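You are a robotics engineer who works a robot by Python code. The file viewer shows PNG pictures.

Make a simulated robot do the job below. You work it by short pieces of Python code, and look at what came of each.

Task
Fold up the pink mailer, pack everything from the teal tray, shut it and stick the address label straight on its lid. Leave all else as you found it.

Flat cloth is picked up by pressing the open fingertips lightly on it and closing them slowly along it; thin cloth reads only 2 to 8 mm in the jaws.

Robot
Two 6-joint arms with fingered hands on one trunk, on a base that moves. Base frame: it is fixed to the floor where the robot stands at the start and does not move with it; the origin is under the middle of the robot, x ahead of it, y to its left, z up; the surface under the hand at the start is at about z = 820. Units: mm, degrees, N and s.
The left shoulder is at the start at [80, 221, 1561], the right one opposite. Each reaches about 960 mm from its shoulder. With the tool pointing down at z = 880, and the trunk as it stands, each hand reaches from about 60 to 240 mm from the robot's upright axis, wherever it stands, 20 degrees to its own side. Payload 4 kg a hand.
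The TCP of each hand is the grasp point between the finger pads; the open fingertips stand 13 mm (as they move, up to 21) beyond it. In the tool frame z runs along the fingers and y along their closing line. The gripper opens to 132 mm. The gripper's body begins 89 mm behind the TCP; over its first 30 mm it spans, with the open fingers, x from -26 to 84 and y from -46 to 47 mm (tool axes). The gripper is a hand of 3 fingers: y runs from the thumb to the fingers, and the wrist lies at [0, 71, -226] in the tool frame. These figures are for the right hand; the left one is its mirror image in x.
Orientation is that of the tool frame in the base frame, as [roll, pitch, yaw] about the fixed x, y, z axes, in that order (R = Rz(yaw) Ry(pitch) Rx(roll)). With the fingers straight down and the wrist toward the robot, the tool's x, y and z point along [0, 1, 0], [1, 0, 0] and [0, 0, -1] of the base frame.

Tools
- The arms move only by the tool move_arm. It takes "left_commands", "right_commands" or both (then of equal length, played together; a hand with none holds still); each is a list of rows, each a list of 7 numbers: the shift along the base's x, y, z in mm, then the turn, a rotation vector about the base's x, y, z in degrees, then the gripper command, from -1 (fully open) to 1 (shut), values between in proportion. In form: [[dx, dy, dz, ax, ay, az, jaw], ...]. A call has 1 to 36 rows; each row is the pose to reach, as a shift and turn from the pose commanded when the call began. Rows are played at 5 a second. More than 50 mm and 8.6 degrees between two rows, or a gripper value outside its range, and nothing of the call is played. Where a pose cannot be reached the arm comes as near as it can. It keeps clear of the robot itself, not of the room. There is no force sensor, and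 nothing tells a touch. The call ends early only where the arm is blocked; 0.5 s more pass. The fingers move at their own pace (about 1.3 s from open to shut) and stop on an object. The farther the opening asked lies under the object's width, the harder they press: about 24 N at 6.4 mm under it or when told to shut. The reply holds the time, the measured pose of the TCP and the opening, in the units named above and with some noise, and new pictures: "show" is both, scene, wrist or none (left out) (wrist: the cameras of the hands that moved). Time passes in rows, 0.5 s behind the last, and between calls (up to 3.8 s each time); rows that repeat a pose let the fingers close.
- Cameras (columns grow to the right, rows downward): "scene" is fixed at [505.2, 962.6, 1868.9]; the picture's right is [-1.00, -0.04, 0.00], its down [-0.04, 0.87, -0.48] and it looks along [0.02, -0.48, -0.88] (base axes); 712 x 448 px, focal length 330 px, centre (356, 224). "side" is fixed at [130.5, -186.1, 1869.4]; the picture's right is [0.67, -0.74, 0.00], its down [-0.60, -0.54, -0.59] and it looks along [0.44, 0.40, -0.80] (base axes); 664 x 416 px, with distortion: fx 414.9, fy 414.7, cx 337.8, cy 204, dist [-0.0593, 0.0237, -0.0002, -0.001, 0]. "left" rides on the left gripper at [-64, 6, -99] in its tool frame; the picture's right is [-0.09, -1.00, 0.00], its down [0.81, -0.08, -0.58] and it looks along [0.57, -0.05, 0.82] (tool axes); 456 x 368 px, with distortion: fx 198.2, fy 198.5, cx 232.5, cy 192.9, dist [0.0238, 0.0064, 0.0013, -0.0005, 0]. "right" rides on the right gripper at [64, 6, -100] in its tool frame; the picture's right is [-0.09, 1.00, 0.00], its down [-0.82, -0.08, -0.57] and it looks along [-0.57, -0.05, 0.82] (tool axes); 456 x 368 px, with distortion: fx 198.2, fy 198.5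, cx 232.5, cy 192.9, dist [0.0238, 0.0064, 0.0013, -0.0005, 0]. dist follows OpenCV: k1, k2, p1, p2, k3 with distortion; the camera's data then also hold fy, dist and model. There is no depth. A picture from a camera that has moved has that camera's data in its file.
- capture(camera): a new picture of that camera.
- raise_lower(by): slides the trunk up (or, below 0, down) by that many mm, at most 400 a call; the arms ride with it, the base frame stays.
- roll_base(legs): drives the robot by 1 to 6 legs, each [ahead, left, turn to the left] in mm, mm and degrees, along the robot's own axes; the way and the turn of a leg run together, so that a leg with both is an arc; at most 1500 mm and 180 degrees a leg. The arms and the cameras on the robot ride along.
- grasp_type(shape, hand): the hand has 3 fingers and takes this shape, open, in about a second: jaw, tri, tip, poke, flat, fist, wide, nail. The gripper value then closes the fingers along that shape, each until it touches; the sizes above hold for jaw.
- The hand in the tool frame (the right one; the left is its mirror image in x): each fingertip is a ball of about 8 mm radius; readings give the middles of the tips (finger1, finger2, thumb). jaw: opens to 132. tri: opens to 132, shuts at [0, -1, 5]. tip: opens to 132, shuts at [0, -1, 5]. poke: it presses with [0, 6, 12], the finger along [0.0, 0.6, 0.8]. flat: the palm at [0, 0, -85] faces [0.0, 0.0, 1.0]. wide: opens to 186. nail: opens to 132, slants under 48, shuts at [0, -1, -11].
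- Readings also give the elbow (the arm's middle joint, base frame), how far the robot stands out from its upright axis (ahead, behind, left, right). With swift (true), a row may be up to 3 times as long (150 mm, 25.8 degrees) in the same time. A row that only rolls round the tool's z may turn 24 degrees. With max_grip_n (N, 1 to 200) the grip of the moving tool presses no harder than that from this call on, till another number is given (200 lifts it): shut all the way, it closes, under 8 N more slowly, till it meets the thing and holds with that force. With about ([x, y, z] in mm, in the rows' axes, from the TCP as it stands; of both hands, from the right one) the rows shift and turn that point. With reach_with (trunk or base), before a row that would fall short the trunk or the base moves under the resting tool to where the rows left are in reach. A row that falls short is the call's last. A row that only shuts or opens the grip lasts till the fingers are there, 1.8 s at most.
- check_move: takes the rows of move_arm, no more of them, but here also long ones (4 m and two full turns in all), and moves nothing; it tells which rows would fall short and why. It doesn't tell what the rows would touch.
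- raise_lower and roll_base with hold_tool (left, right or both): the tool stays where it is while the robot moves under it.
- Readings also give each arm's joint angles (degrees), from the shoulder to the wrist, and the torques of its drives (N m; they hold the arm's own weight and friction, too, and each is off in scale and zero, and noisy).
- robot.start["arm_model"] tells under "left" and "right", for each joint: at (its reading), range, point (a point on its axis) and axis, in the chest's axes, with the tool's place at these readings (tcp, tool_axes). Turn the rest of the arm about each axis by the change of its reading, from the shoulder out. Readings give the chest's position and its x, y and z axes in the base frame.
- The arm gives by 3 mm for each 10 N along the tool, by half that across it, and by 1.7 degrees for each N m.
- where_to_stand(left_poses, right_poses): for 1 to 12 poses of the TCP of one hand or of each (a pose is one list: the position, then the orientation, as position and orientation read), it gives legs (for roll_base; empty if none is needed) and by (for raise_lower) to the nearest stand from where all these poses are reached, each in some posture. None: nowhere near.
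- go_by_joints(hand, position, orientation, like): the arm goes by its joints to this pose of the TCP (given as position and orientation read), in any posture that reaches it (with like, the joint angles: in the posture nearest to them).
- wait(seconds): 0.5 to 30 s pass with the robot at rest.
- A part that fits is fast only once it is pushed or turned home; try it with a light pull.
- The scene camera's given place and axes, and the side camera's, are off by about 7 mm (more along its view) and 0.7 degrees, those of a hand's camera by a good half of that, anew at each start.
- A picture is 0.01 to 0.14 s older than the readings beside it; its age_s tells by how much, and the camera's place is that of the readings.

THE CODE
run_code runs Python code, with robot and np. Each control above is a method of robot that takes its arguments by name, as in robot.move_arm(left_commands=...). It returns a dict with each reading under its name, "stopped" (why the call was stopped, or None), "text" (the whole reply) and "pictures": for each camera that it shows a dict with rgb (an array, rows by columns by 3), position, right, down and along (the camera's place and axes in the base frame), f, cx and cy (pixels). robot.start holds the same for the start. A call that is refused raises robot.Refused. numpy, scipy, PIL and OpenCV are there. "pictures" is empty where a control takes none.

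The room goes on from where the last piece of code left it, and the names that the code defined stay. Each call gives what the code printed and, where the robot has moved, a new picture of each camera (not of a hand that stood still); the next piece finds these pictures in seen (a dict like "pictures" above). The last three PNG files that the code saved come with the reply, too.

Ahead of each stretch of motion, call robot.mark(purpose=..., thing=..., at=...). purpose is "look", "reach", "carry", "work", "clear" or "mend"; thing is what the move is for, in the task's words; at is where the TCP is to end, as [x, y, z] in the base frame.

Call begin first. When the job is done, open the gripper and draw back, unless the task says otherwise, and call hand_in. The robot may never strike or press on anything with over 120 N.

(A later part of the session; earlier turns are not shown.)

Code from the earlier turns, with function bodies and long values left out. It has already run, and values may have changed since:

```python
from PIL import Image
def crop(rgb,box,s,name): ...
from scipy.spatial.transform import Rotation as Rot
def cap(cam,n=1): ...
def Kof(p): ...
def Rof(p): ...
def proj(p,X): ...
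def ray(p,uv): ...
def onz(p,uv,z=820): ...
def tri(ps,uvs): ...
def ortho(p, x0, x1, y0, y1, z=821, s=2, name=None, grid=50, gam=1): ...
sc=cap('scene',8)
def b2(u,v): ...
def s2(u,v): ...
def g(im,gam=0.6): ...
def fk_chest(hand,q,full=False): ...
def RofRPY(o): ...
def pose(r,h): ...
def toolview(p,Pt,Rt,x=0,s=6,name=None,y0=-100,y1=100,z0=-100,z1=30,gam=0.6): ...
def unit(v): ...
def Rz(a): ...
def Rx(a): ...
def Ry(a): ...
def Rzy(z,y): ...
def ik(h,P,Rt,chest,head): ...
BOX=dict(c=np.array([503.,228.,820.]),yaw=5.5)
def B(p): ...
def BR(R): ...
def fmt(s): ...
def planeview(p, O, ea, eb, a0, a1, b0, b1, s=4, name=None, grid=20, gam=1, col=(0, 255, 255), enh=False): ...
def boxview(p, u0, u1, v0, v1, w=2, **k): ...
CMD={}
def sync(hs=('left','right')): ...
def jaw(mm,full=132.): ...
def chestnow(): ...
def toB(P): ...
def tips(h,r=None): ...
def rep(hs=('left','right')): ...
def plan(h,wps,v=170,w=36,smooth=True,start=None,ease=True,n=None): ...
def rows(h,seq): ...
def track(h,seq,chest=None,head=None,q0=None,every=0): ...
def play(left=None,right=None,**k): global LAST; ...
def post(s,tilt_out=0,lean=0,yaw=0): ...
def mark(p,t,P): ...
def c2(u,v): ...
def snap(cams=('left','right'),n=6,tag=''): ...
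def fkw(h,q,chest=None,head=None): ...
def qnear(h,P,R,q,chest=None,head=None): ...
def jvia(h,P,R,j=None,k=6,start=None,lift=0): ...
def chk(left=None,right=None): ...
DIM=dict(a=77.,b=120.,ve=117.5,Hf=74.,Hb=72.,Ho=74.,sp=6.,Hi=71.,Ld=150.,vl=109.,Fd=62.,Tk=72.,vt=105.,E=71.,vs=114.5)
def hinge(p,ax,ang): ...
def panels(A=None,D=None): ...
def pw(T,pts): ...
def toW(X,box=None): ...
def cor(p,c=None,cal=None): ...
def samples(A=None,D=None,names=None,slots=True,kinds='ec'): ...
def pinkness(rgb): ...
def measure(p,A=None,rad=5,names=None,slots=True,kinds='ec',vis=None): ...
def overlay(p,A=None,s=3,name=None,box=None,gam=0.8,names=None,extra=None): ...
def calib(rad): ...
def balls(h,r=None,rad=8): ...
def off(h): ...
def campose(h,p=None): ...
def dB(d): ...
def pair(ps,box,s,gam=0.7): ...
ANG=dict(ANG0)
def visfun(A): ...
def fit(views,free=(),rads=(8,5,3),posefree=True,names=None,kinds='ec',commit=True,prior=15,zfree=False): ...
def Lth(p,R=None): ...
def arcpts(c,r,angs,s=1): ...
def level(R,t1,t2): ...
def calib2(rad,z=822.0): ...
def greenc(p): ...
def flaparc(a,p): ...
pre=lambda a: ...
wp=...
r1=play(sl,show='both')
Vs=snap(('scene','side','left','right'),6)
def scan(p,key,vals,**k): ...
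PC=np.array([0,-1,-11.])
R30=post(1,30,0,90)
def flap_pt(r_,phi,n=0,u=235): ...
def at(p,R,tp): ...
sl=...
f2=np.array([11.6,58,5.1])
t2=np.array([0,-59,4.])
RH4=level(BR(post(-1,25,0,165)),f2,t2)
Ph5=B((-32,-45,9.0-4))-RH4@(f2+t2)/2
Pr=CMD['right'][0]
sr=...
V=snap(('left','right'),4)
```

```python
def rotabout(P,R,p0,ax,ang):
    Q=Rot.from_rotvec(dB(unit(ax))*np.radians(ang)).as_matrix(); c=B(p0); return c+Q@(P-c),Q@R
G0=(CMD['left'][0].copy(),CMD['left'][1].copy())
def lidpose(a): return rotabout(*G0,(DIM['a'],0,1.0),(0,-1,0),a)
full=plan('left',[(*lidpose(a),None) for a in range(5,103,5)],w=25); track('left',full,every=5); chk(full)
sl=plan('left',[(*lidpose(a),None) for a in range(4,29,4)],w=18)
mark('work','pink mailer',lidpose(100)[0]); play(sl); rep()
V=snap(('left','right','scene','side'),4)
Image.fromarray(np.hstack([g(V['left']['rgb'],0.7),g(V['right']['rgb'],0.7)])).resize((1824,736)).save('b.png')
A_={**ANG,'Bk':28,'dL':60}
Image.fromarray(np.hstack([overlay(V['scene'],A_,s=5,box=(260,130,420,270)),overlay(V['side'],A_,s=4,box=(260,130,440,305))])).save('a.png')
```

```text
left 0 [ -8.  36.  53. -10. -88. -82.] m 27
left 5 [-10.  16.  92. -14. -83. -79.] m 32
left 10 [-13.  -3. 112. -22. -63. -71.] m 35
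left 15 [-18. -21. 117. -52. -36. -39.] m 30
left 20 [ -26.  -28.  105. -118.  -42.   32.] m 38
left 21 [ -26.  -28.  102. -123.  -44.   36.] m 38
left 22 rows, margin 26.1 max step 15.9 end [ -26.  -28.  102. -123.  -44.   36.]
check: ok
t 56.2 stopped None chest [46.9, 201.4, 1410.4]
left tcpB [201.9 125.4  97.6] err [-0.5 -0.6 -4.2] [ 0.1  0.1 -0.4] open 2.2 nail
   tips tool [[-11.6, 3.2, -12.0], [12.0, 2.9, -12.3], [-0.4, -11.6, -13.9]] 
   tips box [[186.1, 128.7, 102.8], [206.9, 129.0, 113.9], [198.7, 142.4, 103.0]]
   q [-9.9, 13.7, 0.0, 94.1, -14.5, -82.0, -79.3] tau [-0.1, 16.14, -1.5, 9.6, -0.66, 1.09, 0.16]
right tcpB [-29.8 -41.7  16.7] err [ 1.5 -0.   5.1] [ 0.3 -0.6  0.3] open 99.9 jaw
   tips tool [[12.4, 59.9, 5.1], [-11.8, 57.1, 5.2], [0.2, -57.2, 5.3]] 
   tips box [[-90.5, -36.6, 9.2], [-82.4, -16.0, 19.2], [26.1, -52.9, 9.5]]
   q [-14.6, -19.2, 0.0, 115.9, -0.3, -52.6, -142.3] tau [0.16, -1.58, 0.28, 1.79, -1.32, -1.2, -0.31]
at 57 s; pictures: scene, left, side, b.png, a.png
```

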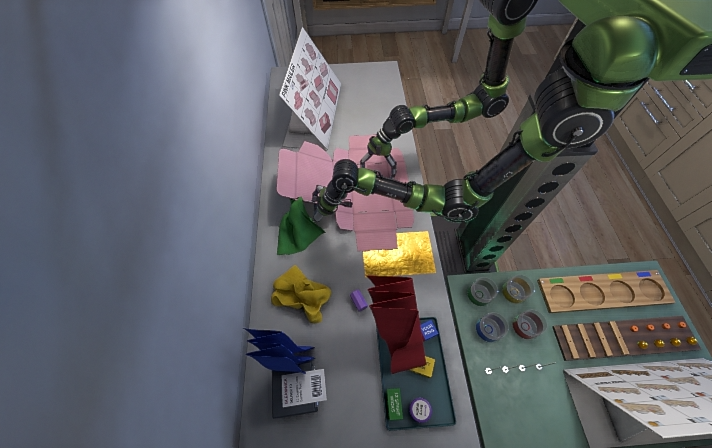

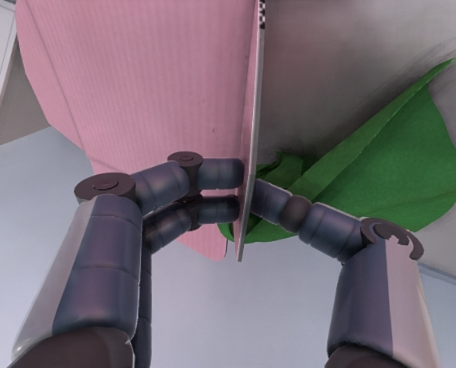

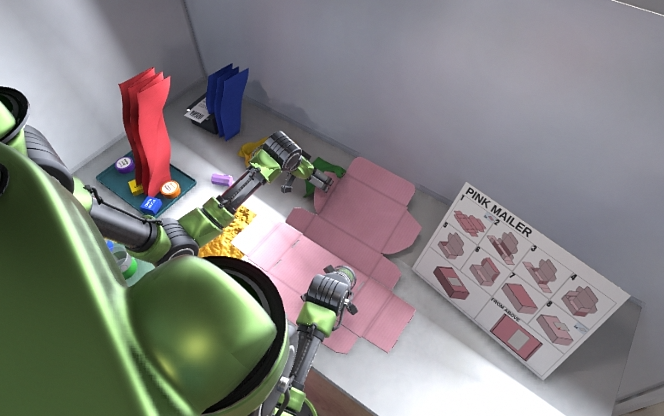

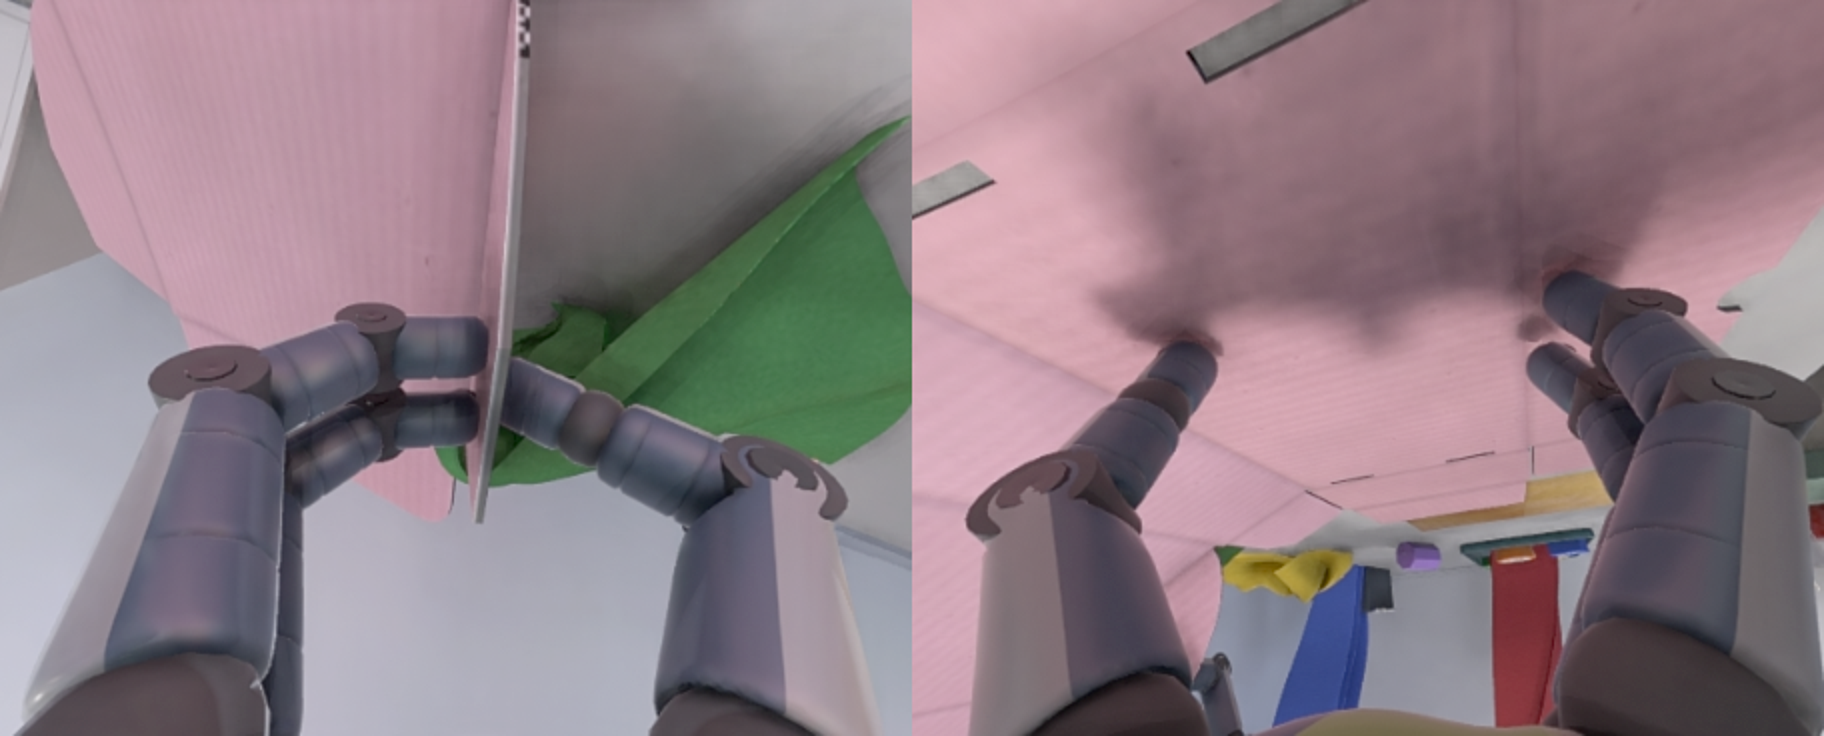

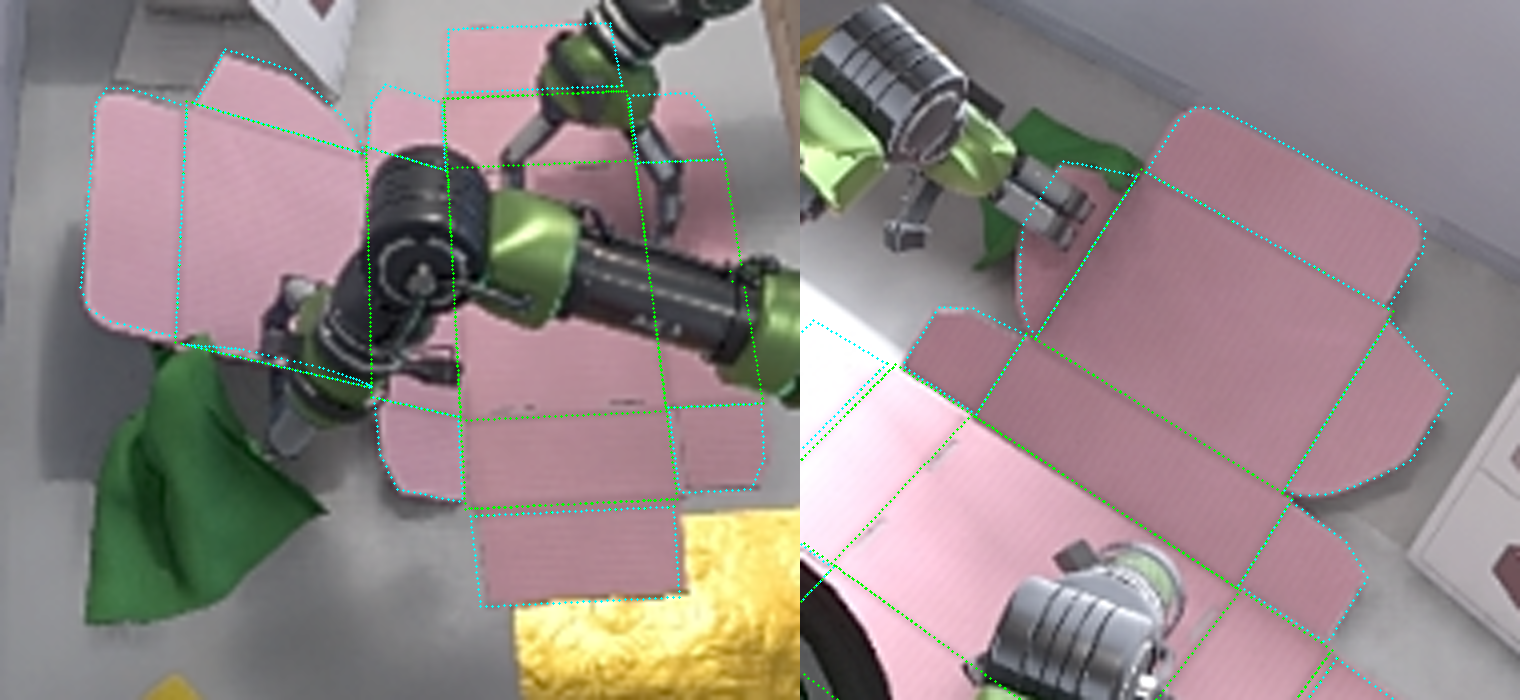

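```python
sl=plan('left',[(*lidpose(a),None) for a in (21,14,7,1)],w=22)
mark('mend','green cloth',B((295,140,60))); play(sl)
sl=plan('left',[(*at(flap_pt(47,58,1),R30,PC),jaw(42),60),(*at(flap_pt(88,58,6),R30,PC),None,70),(*at((262,140,88),post(1,15,15,90),PC),None,70)])
play(sl); rep()
V=snap(('left','right','scene','side'),6); fit(list(V.values()),['dL','Bk'],rads=(6,4,3))
overlay(V['left'],ANG,s=4,box=(120,80,456,330),name='a.png',gam=0.6)
Image.fromarray(np.hstack([overlay(V['scene'],ANG,s=8,box=(260,185,350,275),gam=0.6),overlay(V['side'],ANG,s=8,box=(285,130,375,220),gam=0.6)])).save('b.png')
```

```text
t 60.9 stopped None chest [47.3, 201.3, 1410.4]
left tcpB [266.1 138.3  75.9] err [ 1.3  2.  -2.1] [-0.4 -0.1 -0.5] open 42.1 nail
   tips tool [[-11.6, 28.6, -10.7], [12.0, 29.4, -12.1], [-0.3, -29.5, -12.1]] 
   tips box [[251.9, 112.8, 90.5], [274.4, 113.8, 98.0], [262.9, 169.8, 79.3]]
   q [-12.9, 33.7, 0.0, 63.9, -27.3, -90.8, -72.3] tau [-1.88, 19.62, -1.5, 7.01, -0.44, 0.27, -0.09]
right tcpB [-29.9 -41.7  16.4] err [ 1.4 -0.   4.8] [ 0.3 -0.7  0. ] open 98.3 jaw
   tips tool [[12.4, 59.9, 5.1], [-11.8, 57.1, 5.2], [0.1, -58.8, 4.0]] 
   tips box [[-90.6, -36.4, 8.8], [-82.3, -15.8, 18.8], [27.4, -53.9, 10.5]]
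   q [-14.7, -19.3, 0.0, 115.9, -0.5, -52.6, -142.0] tau [0.58, -0.9, 0.48, 2.13, -1.23, -1.13, -0.41]
fit n [83, 193, 338, 434] med 0.24 c [488.19 207.95 822.  ] yaw 6.29 {'dL': 49.7, 'Bk': 3.0}
at 61 s; pictures: scene, left, side, a.png, b.png
```

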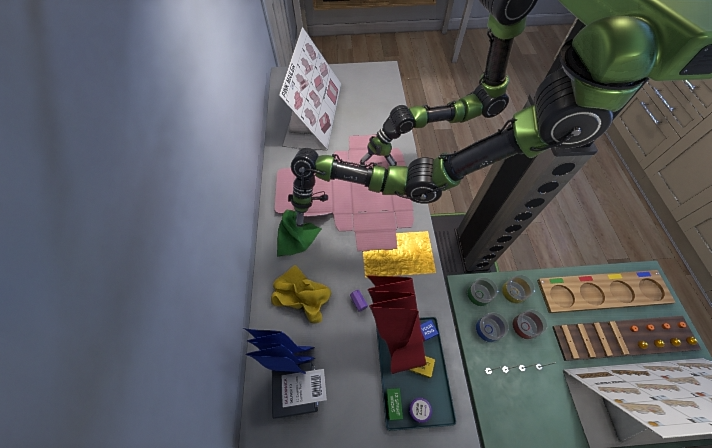

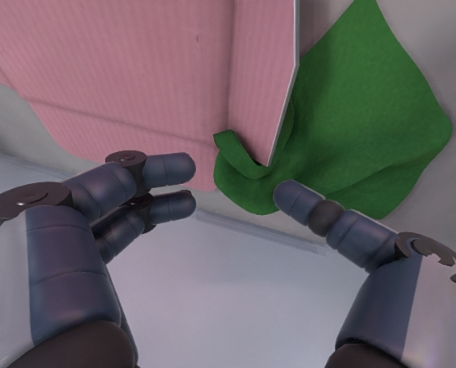

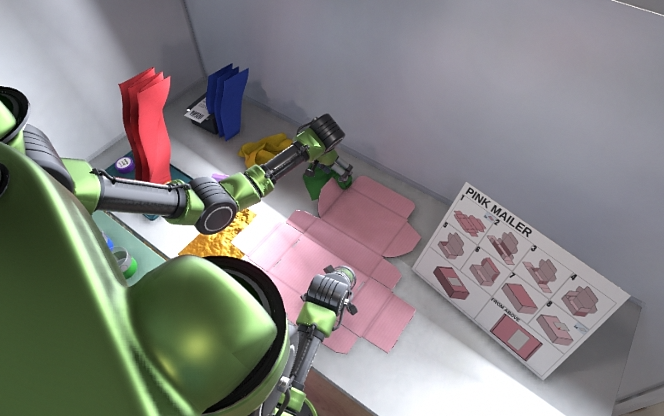

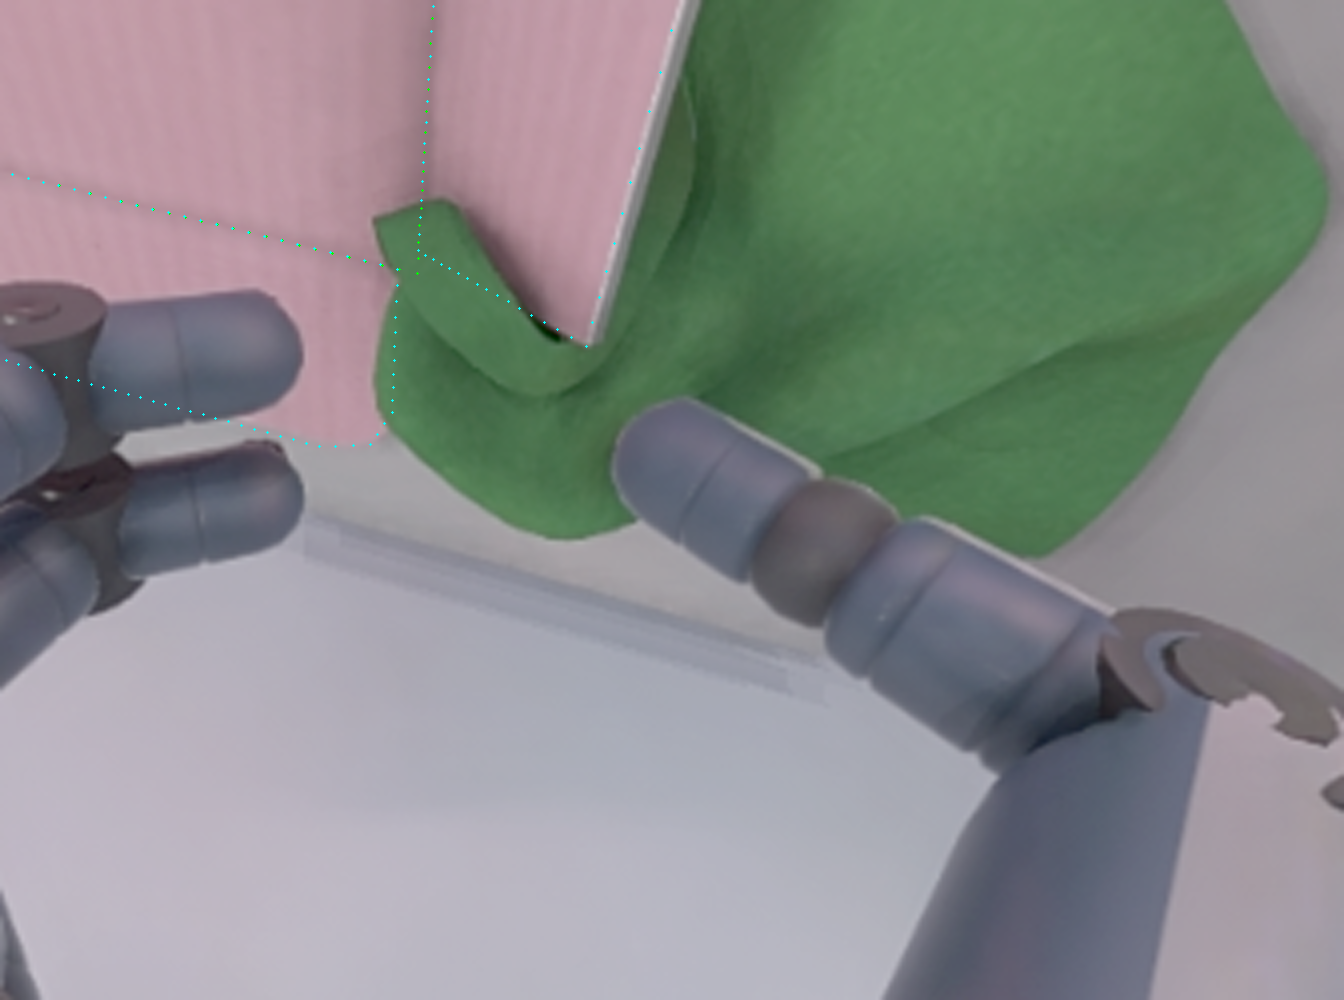

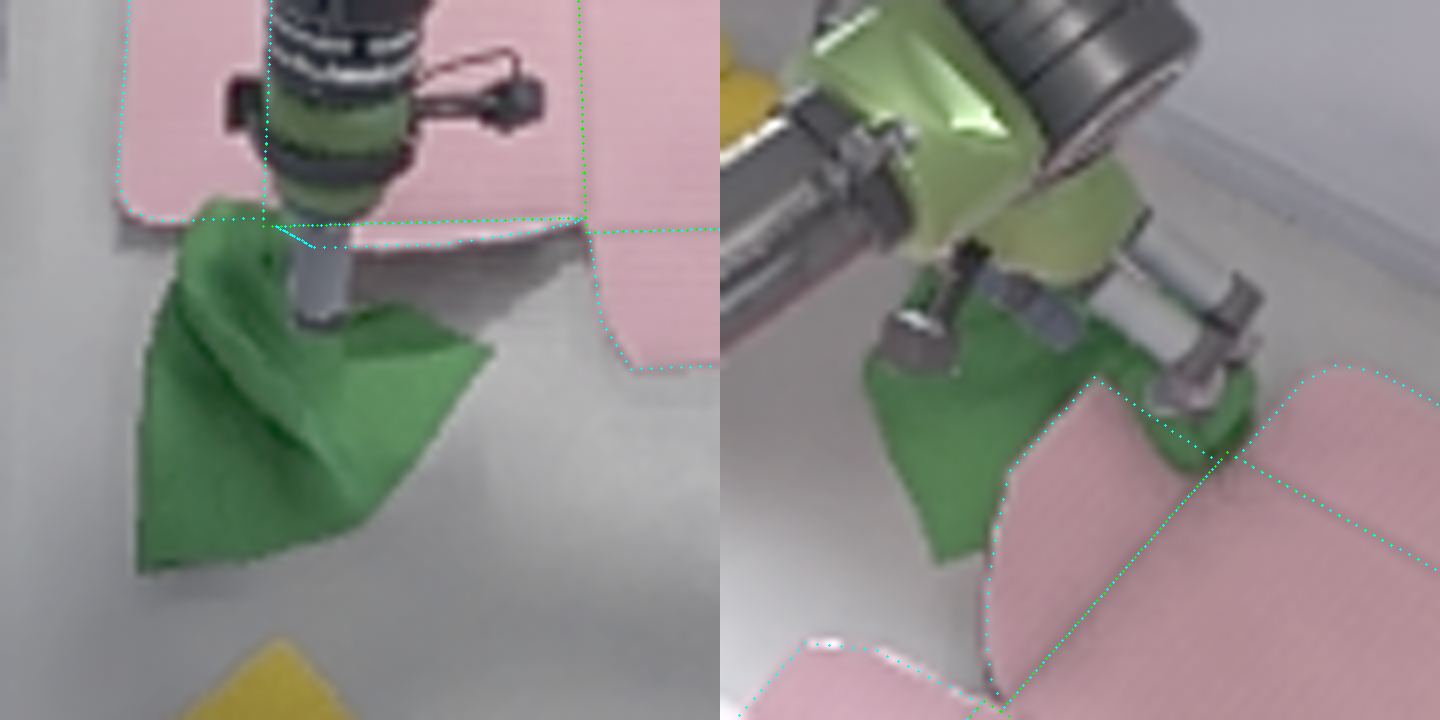

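```python
print(greenc(sc),greenc(V['scene']))
Rc=post(1,0,24,90)
sl=plan('left',[(*at((300,128,62),Rc,PC),None,80),(*at((309,124,22),Rc,PC),None,50)])
s2_=plan('left',[(*at((309,124,22),Rc,PC),1.0)],start=sl[-1],n=1)
s3_=plan('left',[(*at((335,178,30),Rc,PC),None,45)],start=s2_[-1])
track('left',sl+s2_+s3_)
if chk(sl+s2_+s3_):
    mark('mend','green cloth',s3_[-1][0]); play(sl); play(s2_,max_grip_n=15); rep(('left',)); pa=cap('left')
    play(s3_); rep(('left',))
V=snap(('left','scene','side'),4)
Image.fromarray(np.hstack([g(pa['rgb'],0.7),g(V['left']['rgb'],0.7)])).resize((1824,736)).save('a.png')
Image.fromarray(np.hstack([overlay(V['scene'],ANG,s=8,box=(260,185,350,275),gam=0.6),overlay(V['side'],ANG,s=8,box=(285,130,375,220),gam=0.6)])).save('b.png')
```

```text
(array([777.37, 442.41, 845.  ]), 809) (array([749.37, 441.69, 845.  ]), 1248)
left row 7 too far
left row 8 too far
left row 9 too far
left row 10 too far
left row 11 too far
left row 12 too far
left row 13 too far
left row 14 too far
left row 15 too far
left row 16 too far
left 17 rows, margin -99 max step 9.1 end [-19.  50.  20. -49. -72. -44.]
check: ok
t 64.2 stopped None chest [46.9, 200.7, 1411.1]
left tcpB [315.7 122.2  11.5] err [ 2.2 -0.8 -0.5] [-0.1  0.2 -0.5] open 13.9 nail
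   tips tool [[-11.6, 17.3, -9.9], [12.0, 14.9, -9.9], [0.2, -16.3, -10.9]] 
   tips box [[300.9, 105.0, 15.9], [322.5, 107.2, 25.4], [311.6, 138.5, 21.5]]
   q [-19.2, 49.2, 0.0, 20.4, -48.4, -71.3, -44.9] tau [-1.24, 20.94, -1.5, 5.65, -0.55, -0.3, -0.23]
t 67.3 stopped None chest [47.5, 200.8, 1411.9]
left tcpB [339.1 177.   17.4] err [-0.3 -0.  -2.6] [-0.1  0.3 -0.5] open 1.4 nail
   tips tool [[-11.7, 11.0, -12.8], [12.0, 5.1, -10.6], [0.0, -7.3, -13.4]] 
   tips box [[323.2, 166.1, 24.4], [345.8, 171.8, 31.9], [333.8, 184.3, 29.7]]
   q [-13.8, 53.8, 0.0, 12.4, -50.3, -65.3, -45.5] tau [-0.88, 23.89, -1.54, 6.65, -0.81, -0.07, -0.09]
at 67 s; pictures: scene, left, side, a.png, b.png
```

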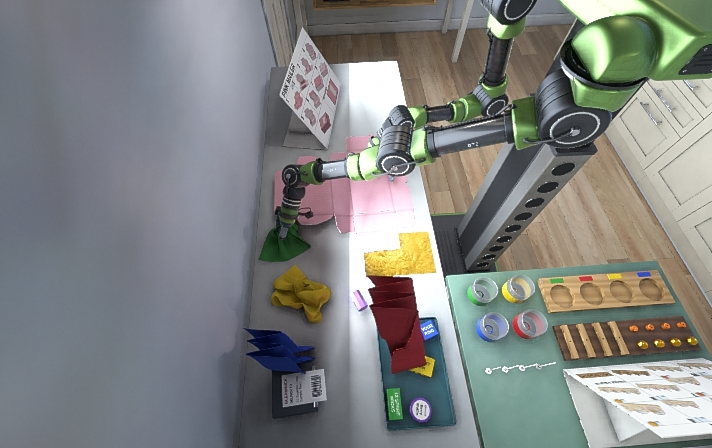

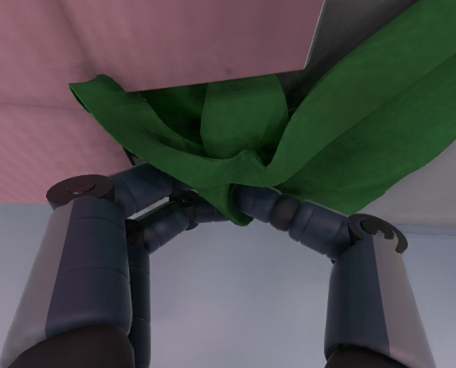

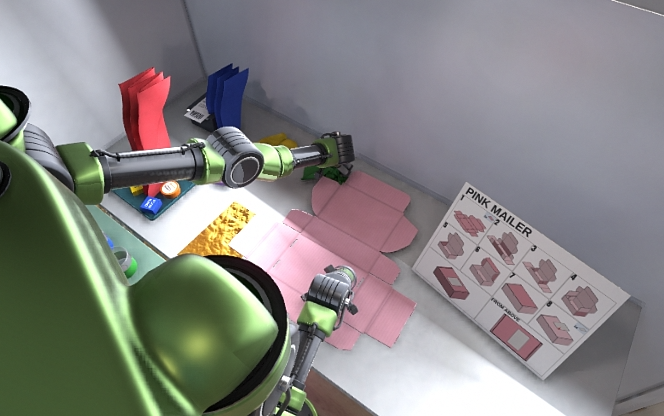

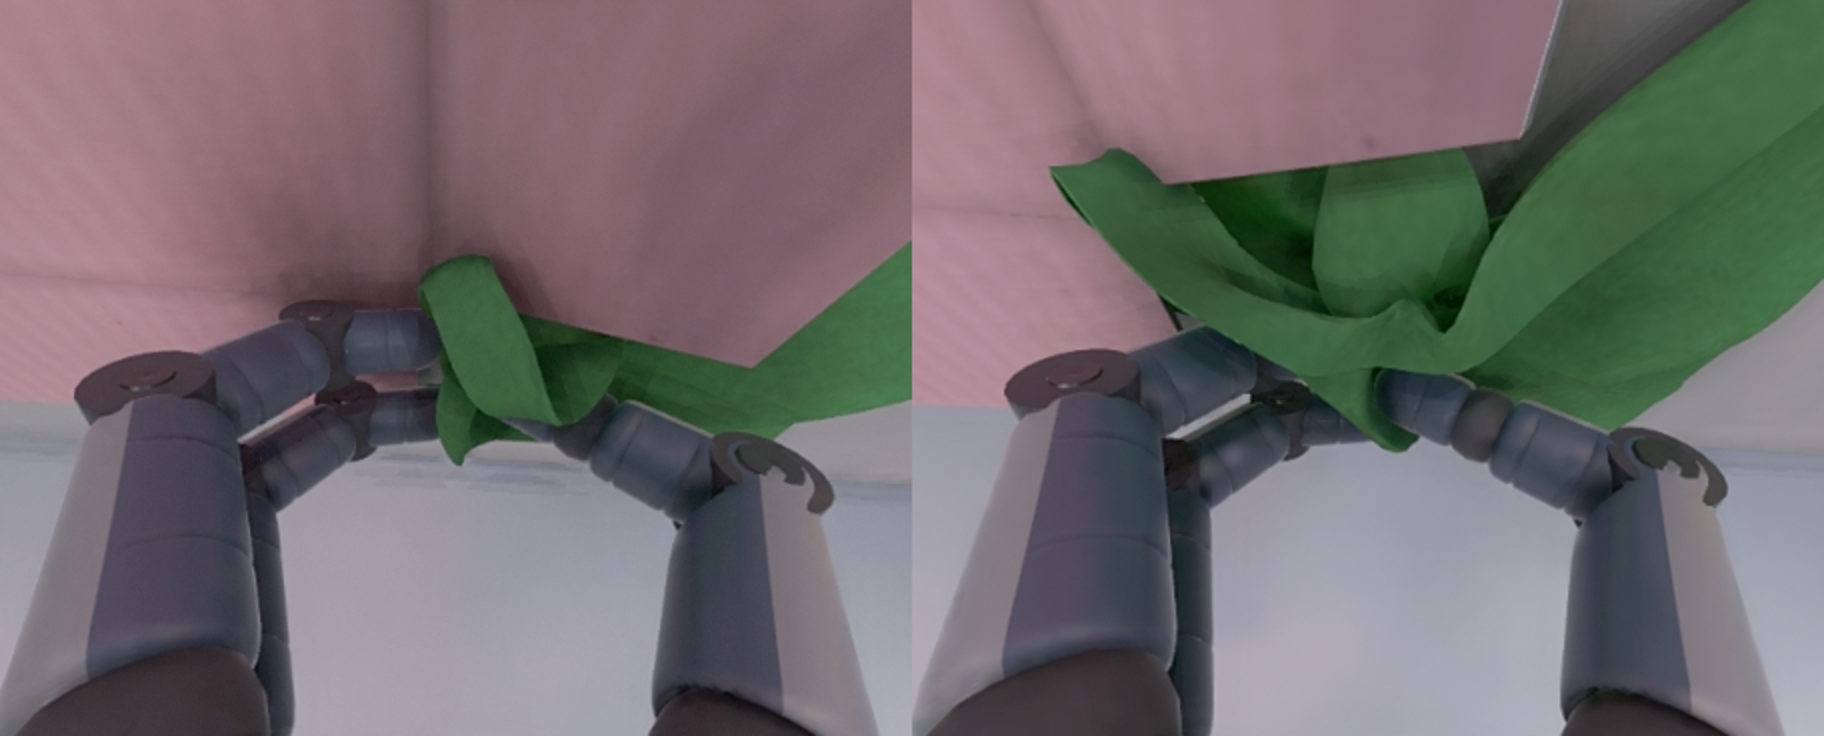

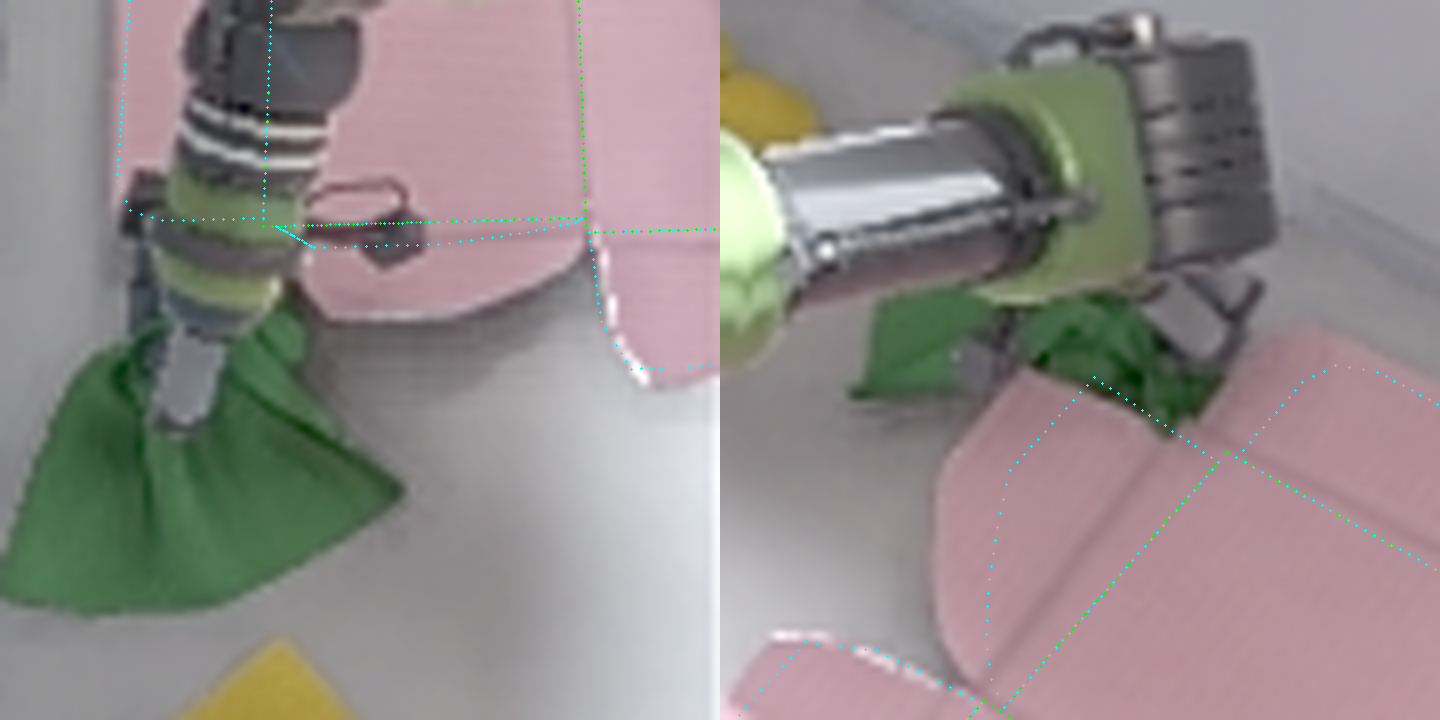

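```python
V=snap(('left','right','scene','side'),8)
BOX['yaw']=10.5; BOX['c']=BOX['c']+[-4,2,0]; ANG['dL']=15
fit(list(V.values()),['dL','Bk','lid','tuck'],rads=(14,9,5,3)); rep()
overlay(V['left'],ANG,s=5,box=(0,0,340,240),name='a.png',gam=0.6)
Image.fromarray(np.hstack([overlay(V['scene'],ANG,s=4,box=(250,125,440,285),gam=0.8),overlay(V['side'],ANG,s=3.2,box=(210,155,430,355),gam=0.8)])).save('b.png')
q=cor(V['left']); T=panels(ANG)['lid'][0]
def onpanel(q,uv,name):
    T=panels(ANG)[name][0]; O=toW(pw(T,[(0,0)]))[0]; Rp_=Rz(BOX['yaw'])@T[:3,:3]; d=ray(q,uv); t=((O-q['position'])@Rp_[:,2])/(d@Rp_[:,2]); return ((q['position']+d*t[:,None]-O)@Rp_)[:,:2]
print(onpanel(q,[(70,83),(103,75),(127,91),(80,103)],'lid'))
```

```text
fit n [17, 206, 242, 433] med 0.17 c [490.68 212.69 822.  ] yaw 8.94 {'dL': 28.7, 'Bk': 6.3, 'lid': -0.9, 'tuck': -1.1}
t 67.3 stopped None chest [47.5, 200.8, 1411.9]
left tcpB [343.8 156.8  17.4] err [-0.3 -0.  -2.6] [-0.1  0.3 -0.5] open 1.4 nail
   tips tool [[-11.7, 11.0, -12.8], [12.0, 5.1, -10.6], [0.0, -7.3, -13.4]] 
   tips box [[327.3, 146.7, 24.4], [350.2, 151.4, 31.9], [338.8, 164.4, 29.7]]
   q [-13.8, 53.8, 0.0, 12.4, -50.3, -65.3, -45.5] tau [-0.88, 23.89, -1.54, 6.65, -0.81, -0.07, -0.09]
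right tcpB [-34.2 -44.8  18.1] err [ 1.5 -0.9  6.5] [ 0.4 -0.4  0.1] open 97.9 jaw
   tips tool [[12.5, 58.0, 5.2], [-11.8, 57.1, 5.2], [-0.1, -59.6, 3.5]] 
   tips box [[-92.7, -36.7, 10.7], [-85.0, -16.0, 20.9], [23.2, -60.4, 12.3]]
   q [-14.5, -19.1, 0.0, 115.8, -0.1, -52.9, -142.4] tau [-0.17, -2.44, 0.31, 2.24, -0.69, -1.21, -0.41]
[[287.57 102.68]
 [284.42 114.47]
 [288.93 119.91]
 [294.21 101.81]]
at 67 s; pictures: a.png, b.png
```

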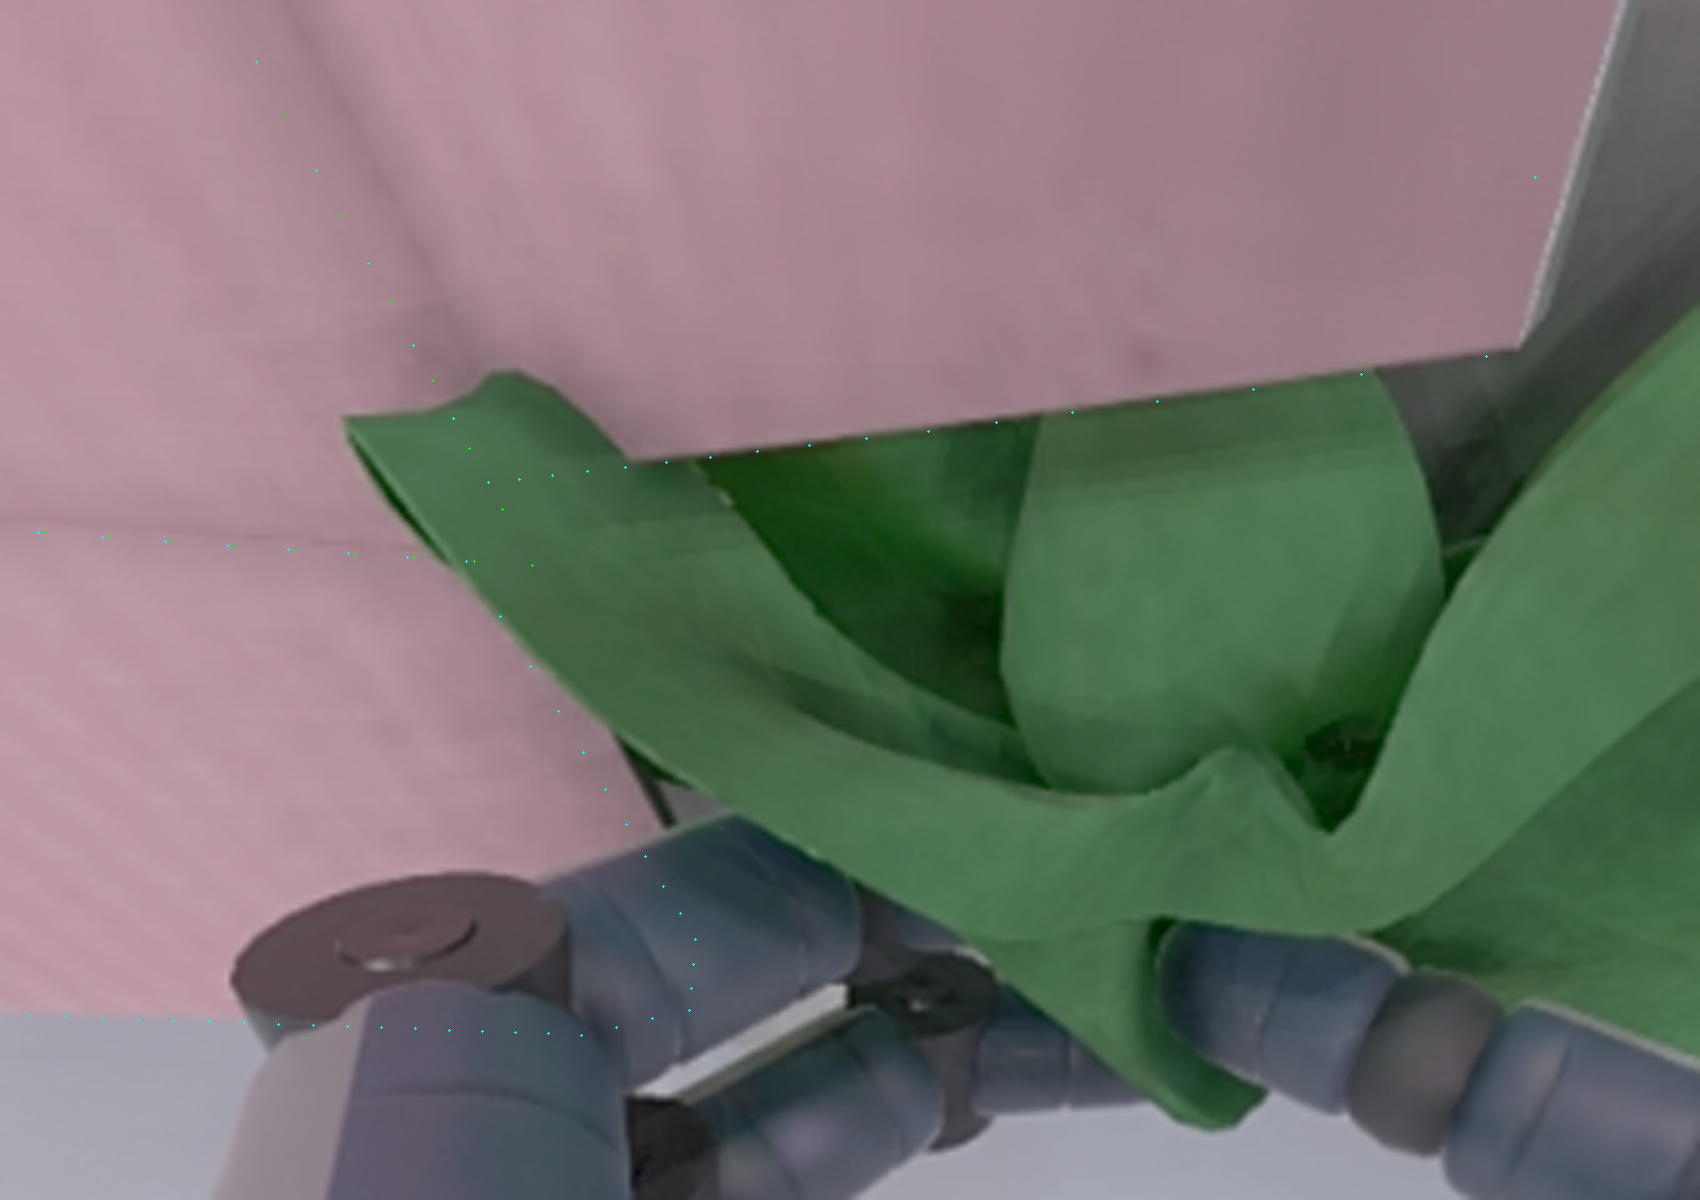

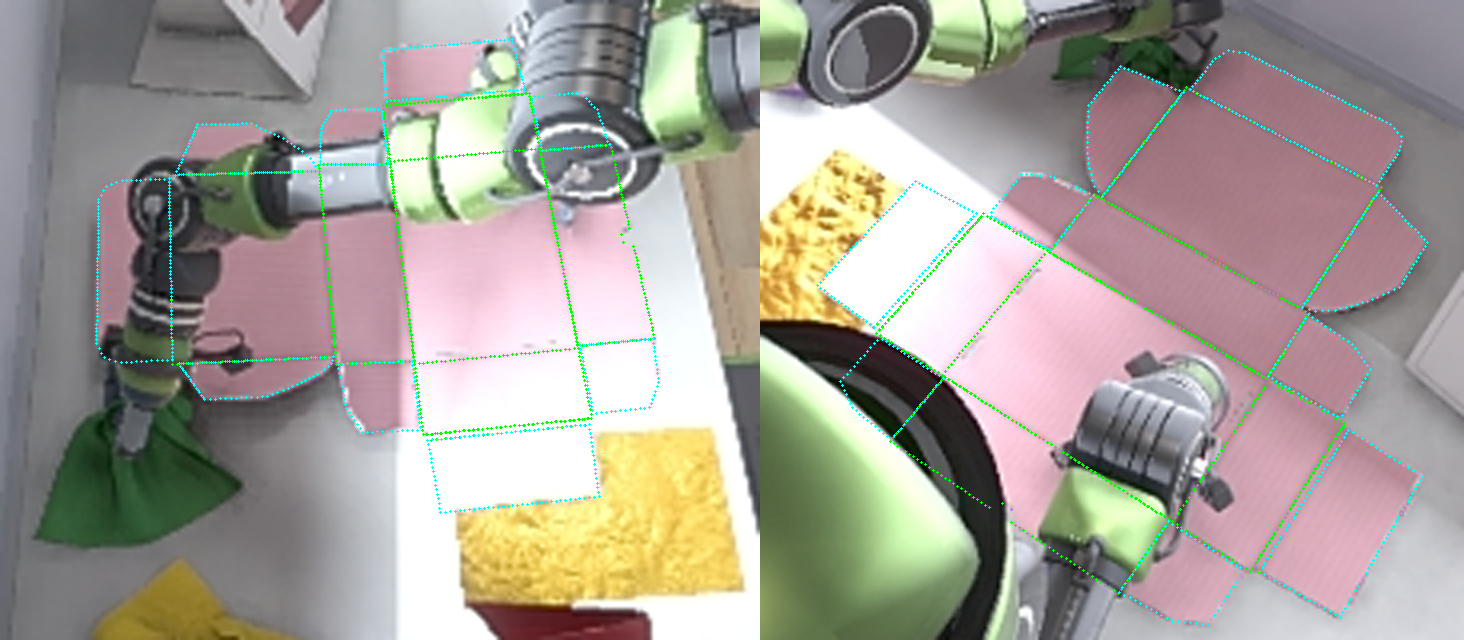

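```python
BOXf=dict(BOX)
Rc2=post(1,4,37,90)
sl=plan('left',[(*at((352,135,38),post(1,2,31,90),PC),None,50),(*at((384,130,42),Rc2,PC),None,35)],w=20)
track('left',sl)
if chk(sl):
    mark('mend','green cloth',sl[-1][0]); play(sl); rep()
V=snap(('left','scene','side'),6); fit(list(V.values()),['dL','Bk','lid','tuck'],rads=(10,6,3))
overlay(V['left'],ANG,s=3,name='a.png',gam=0.6)
Image.fromarray(np.hstack([overlay(V['scene'],ANG,s=8,box=(255,185,345,275),gam=0.6),overlay(V['side'],ANG,s=8,box=(285,130,375,220),gam=0.6)])).save('b.png')
```

```text
left row 0 too far
left row 1 too far
left row 2 too far
left row 3 too far
left row 4 too far
left row 5 too far
left row 6 too far
left row 7 too far
left row 8 too far
left 9 rows, margin -99 max step 0 end [-14.  54.  12. -50. -65. -46.]
check: left hand would fall short: row 4, 5, 6, 7, 8, 9 (row 4: the arm is stretched; short by 7.0 mm and 2.0 degrees; the last pose is in reach with the trunk moved by -50.0 mm; with reach_with the robot looks for a place from which the rows are in reach)
left fingertips at the last pose, as now bent (base frame): [[842.0, 388.0, 858.0], [861.0, 397.0, 870.0], [848.0, 407.0, 865.0]]
fit n [16, 241, 431] med 0.19 c [491.04 212.5  822.  ] yaw 9.01 {'dL': 29.0, 'Bk': 6.3, 'lid': -1.2, 'tuck': -0.7}
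at 67 s; pictures: scene, side, a.png, b.png
```

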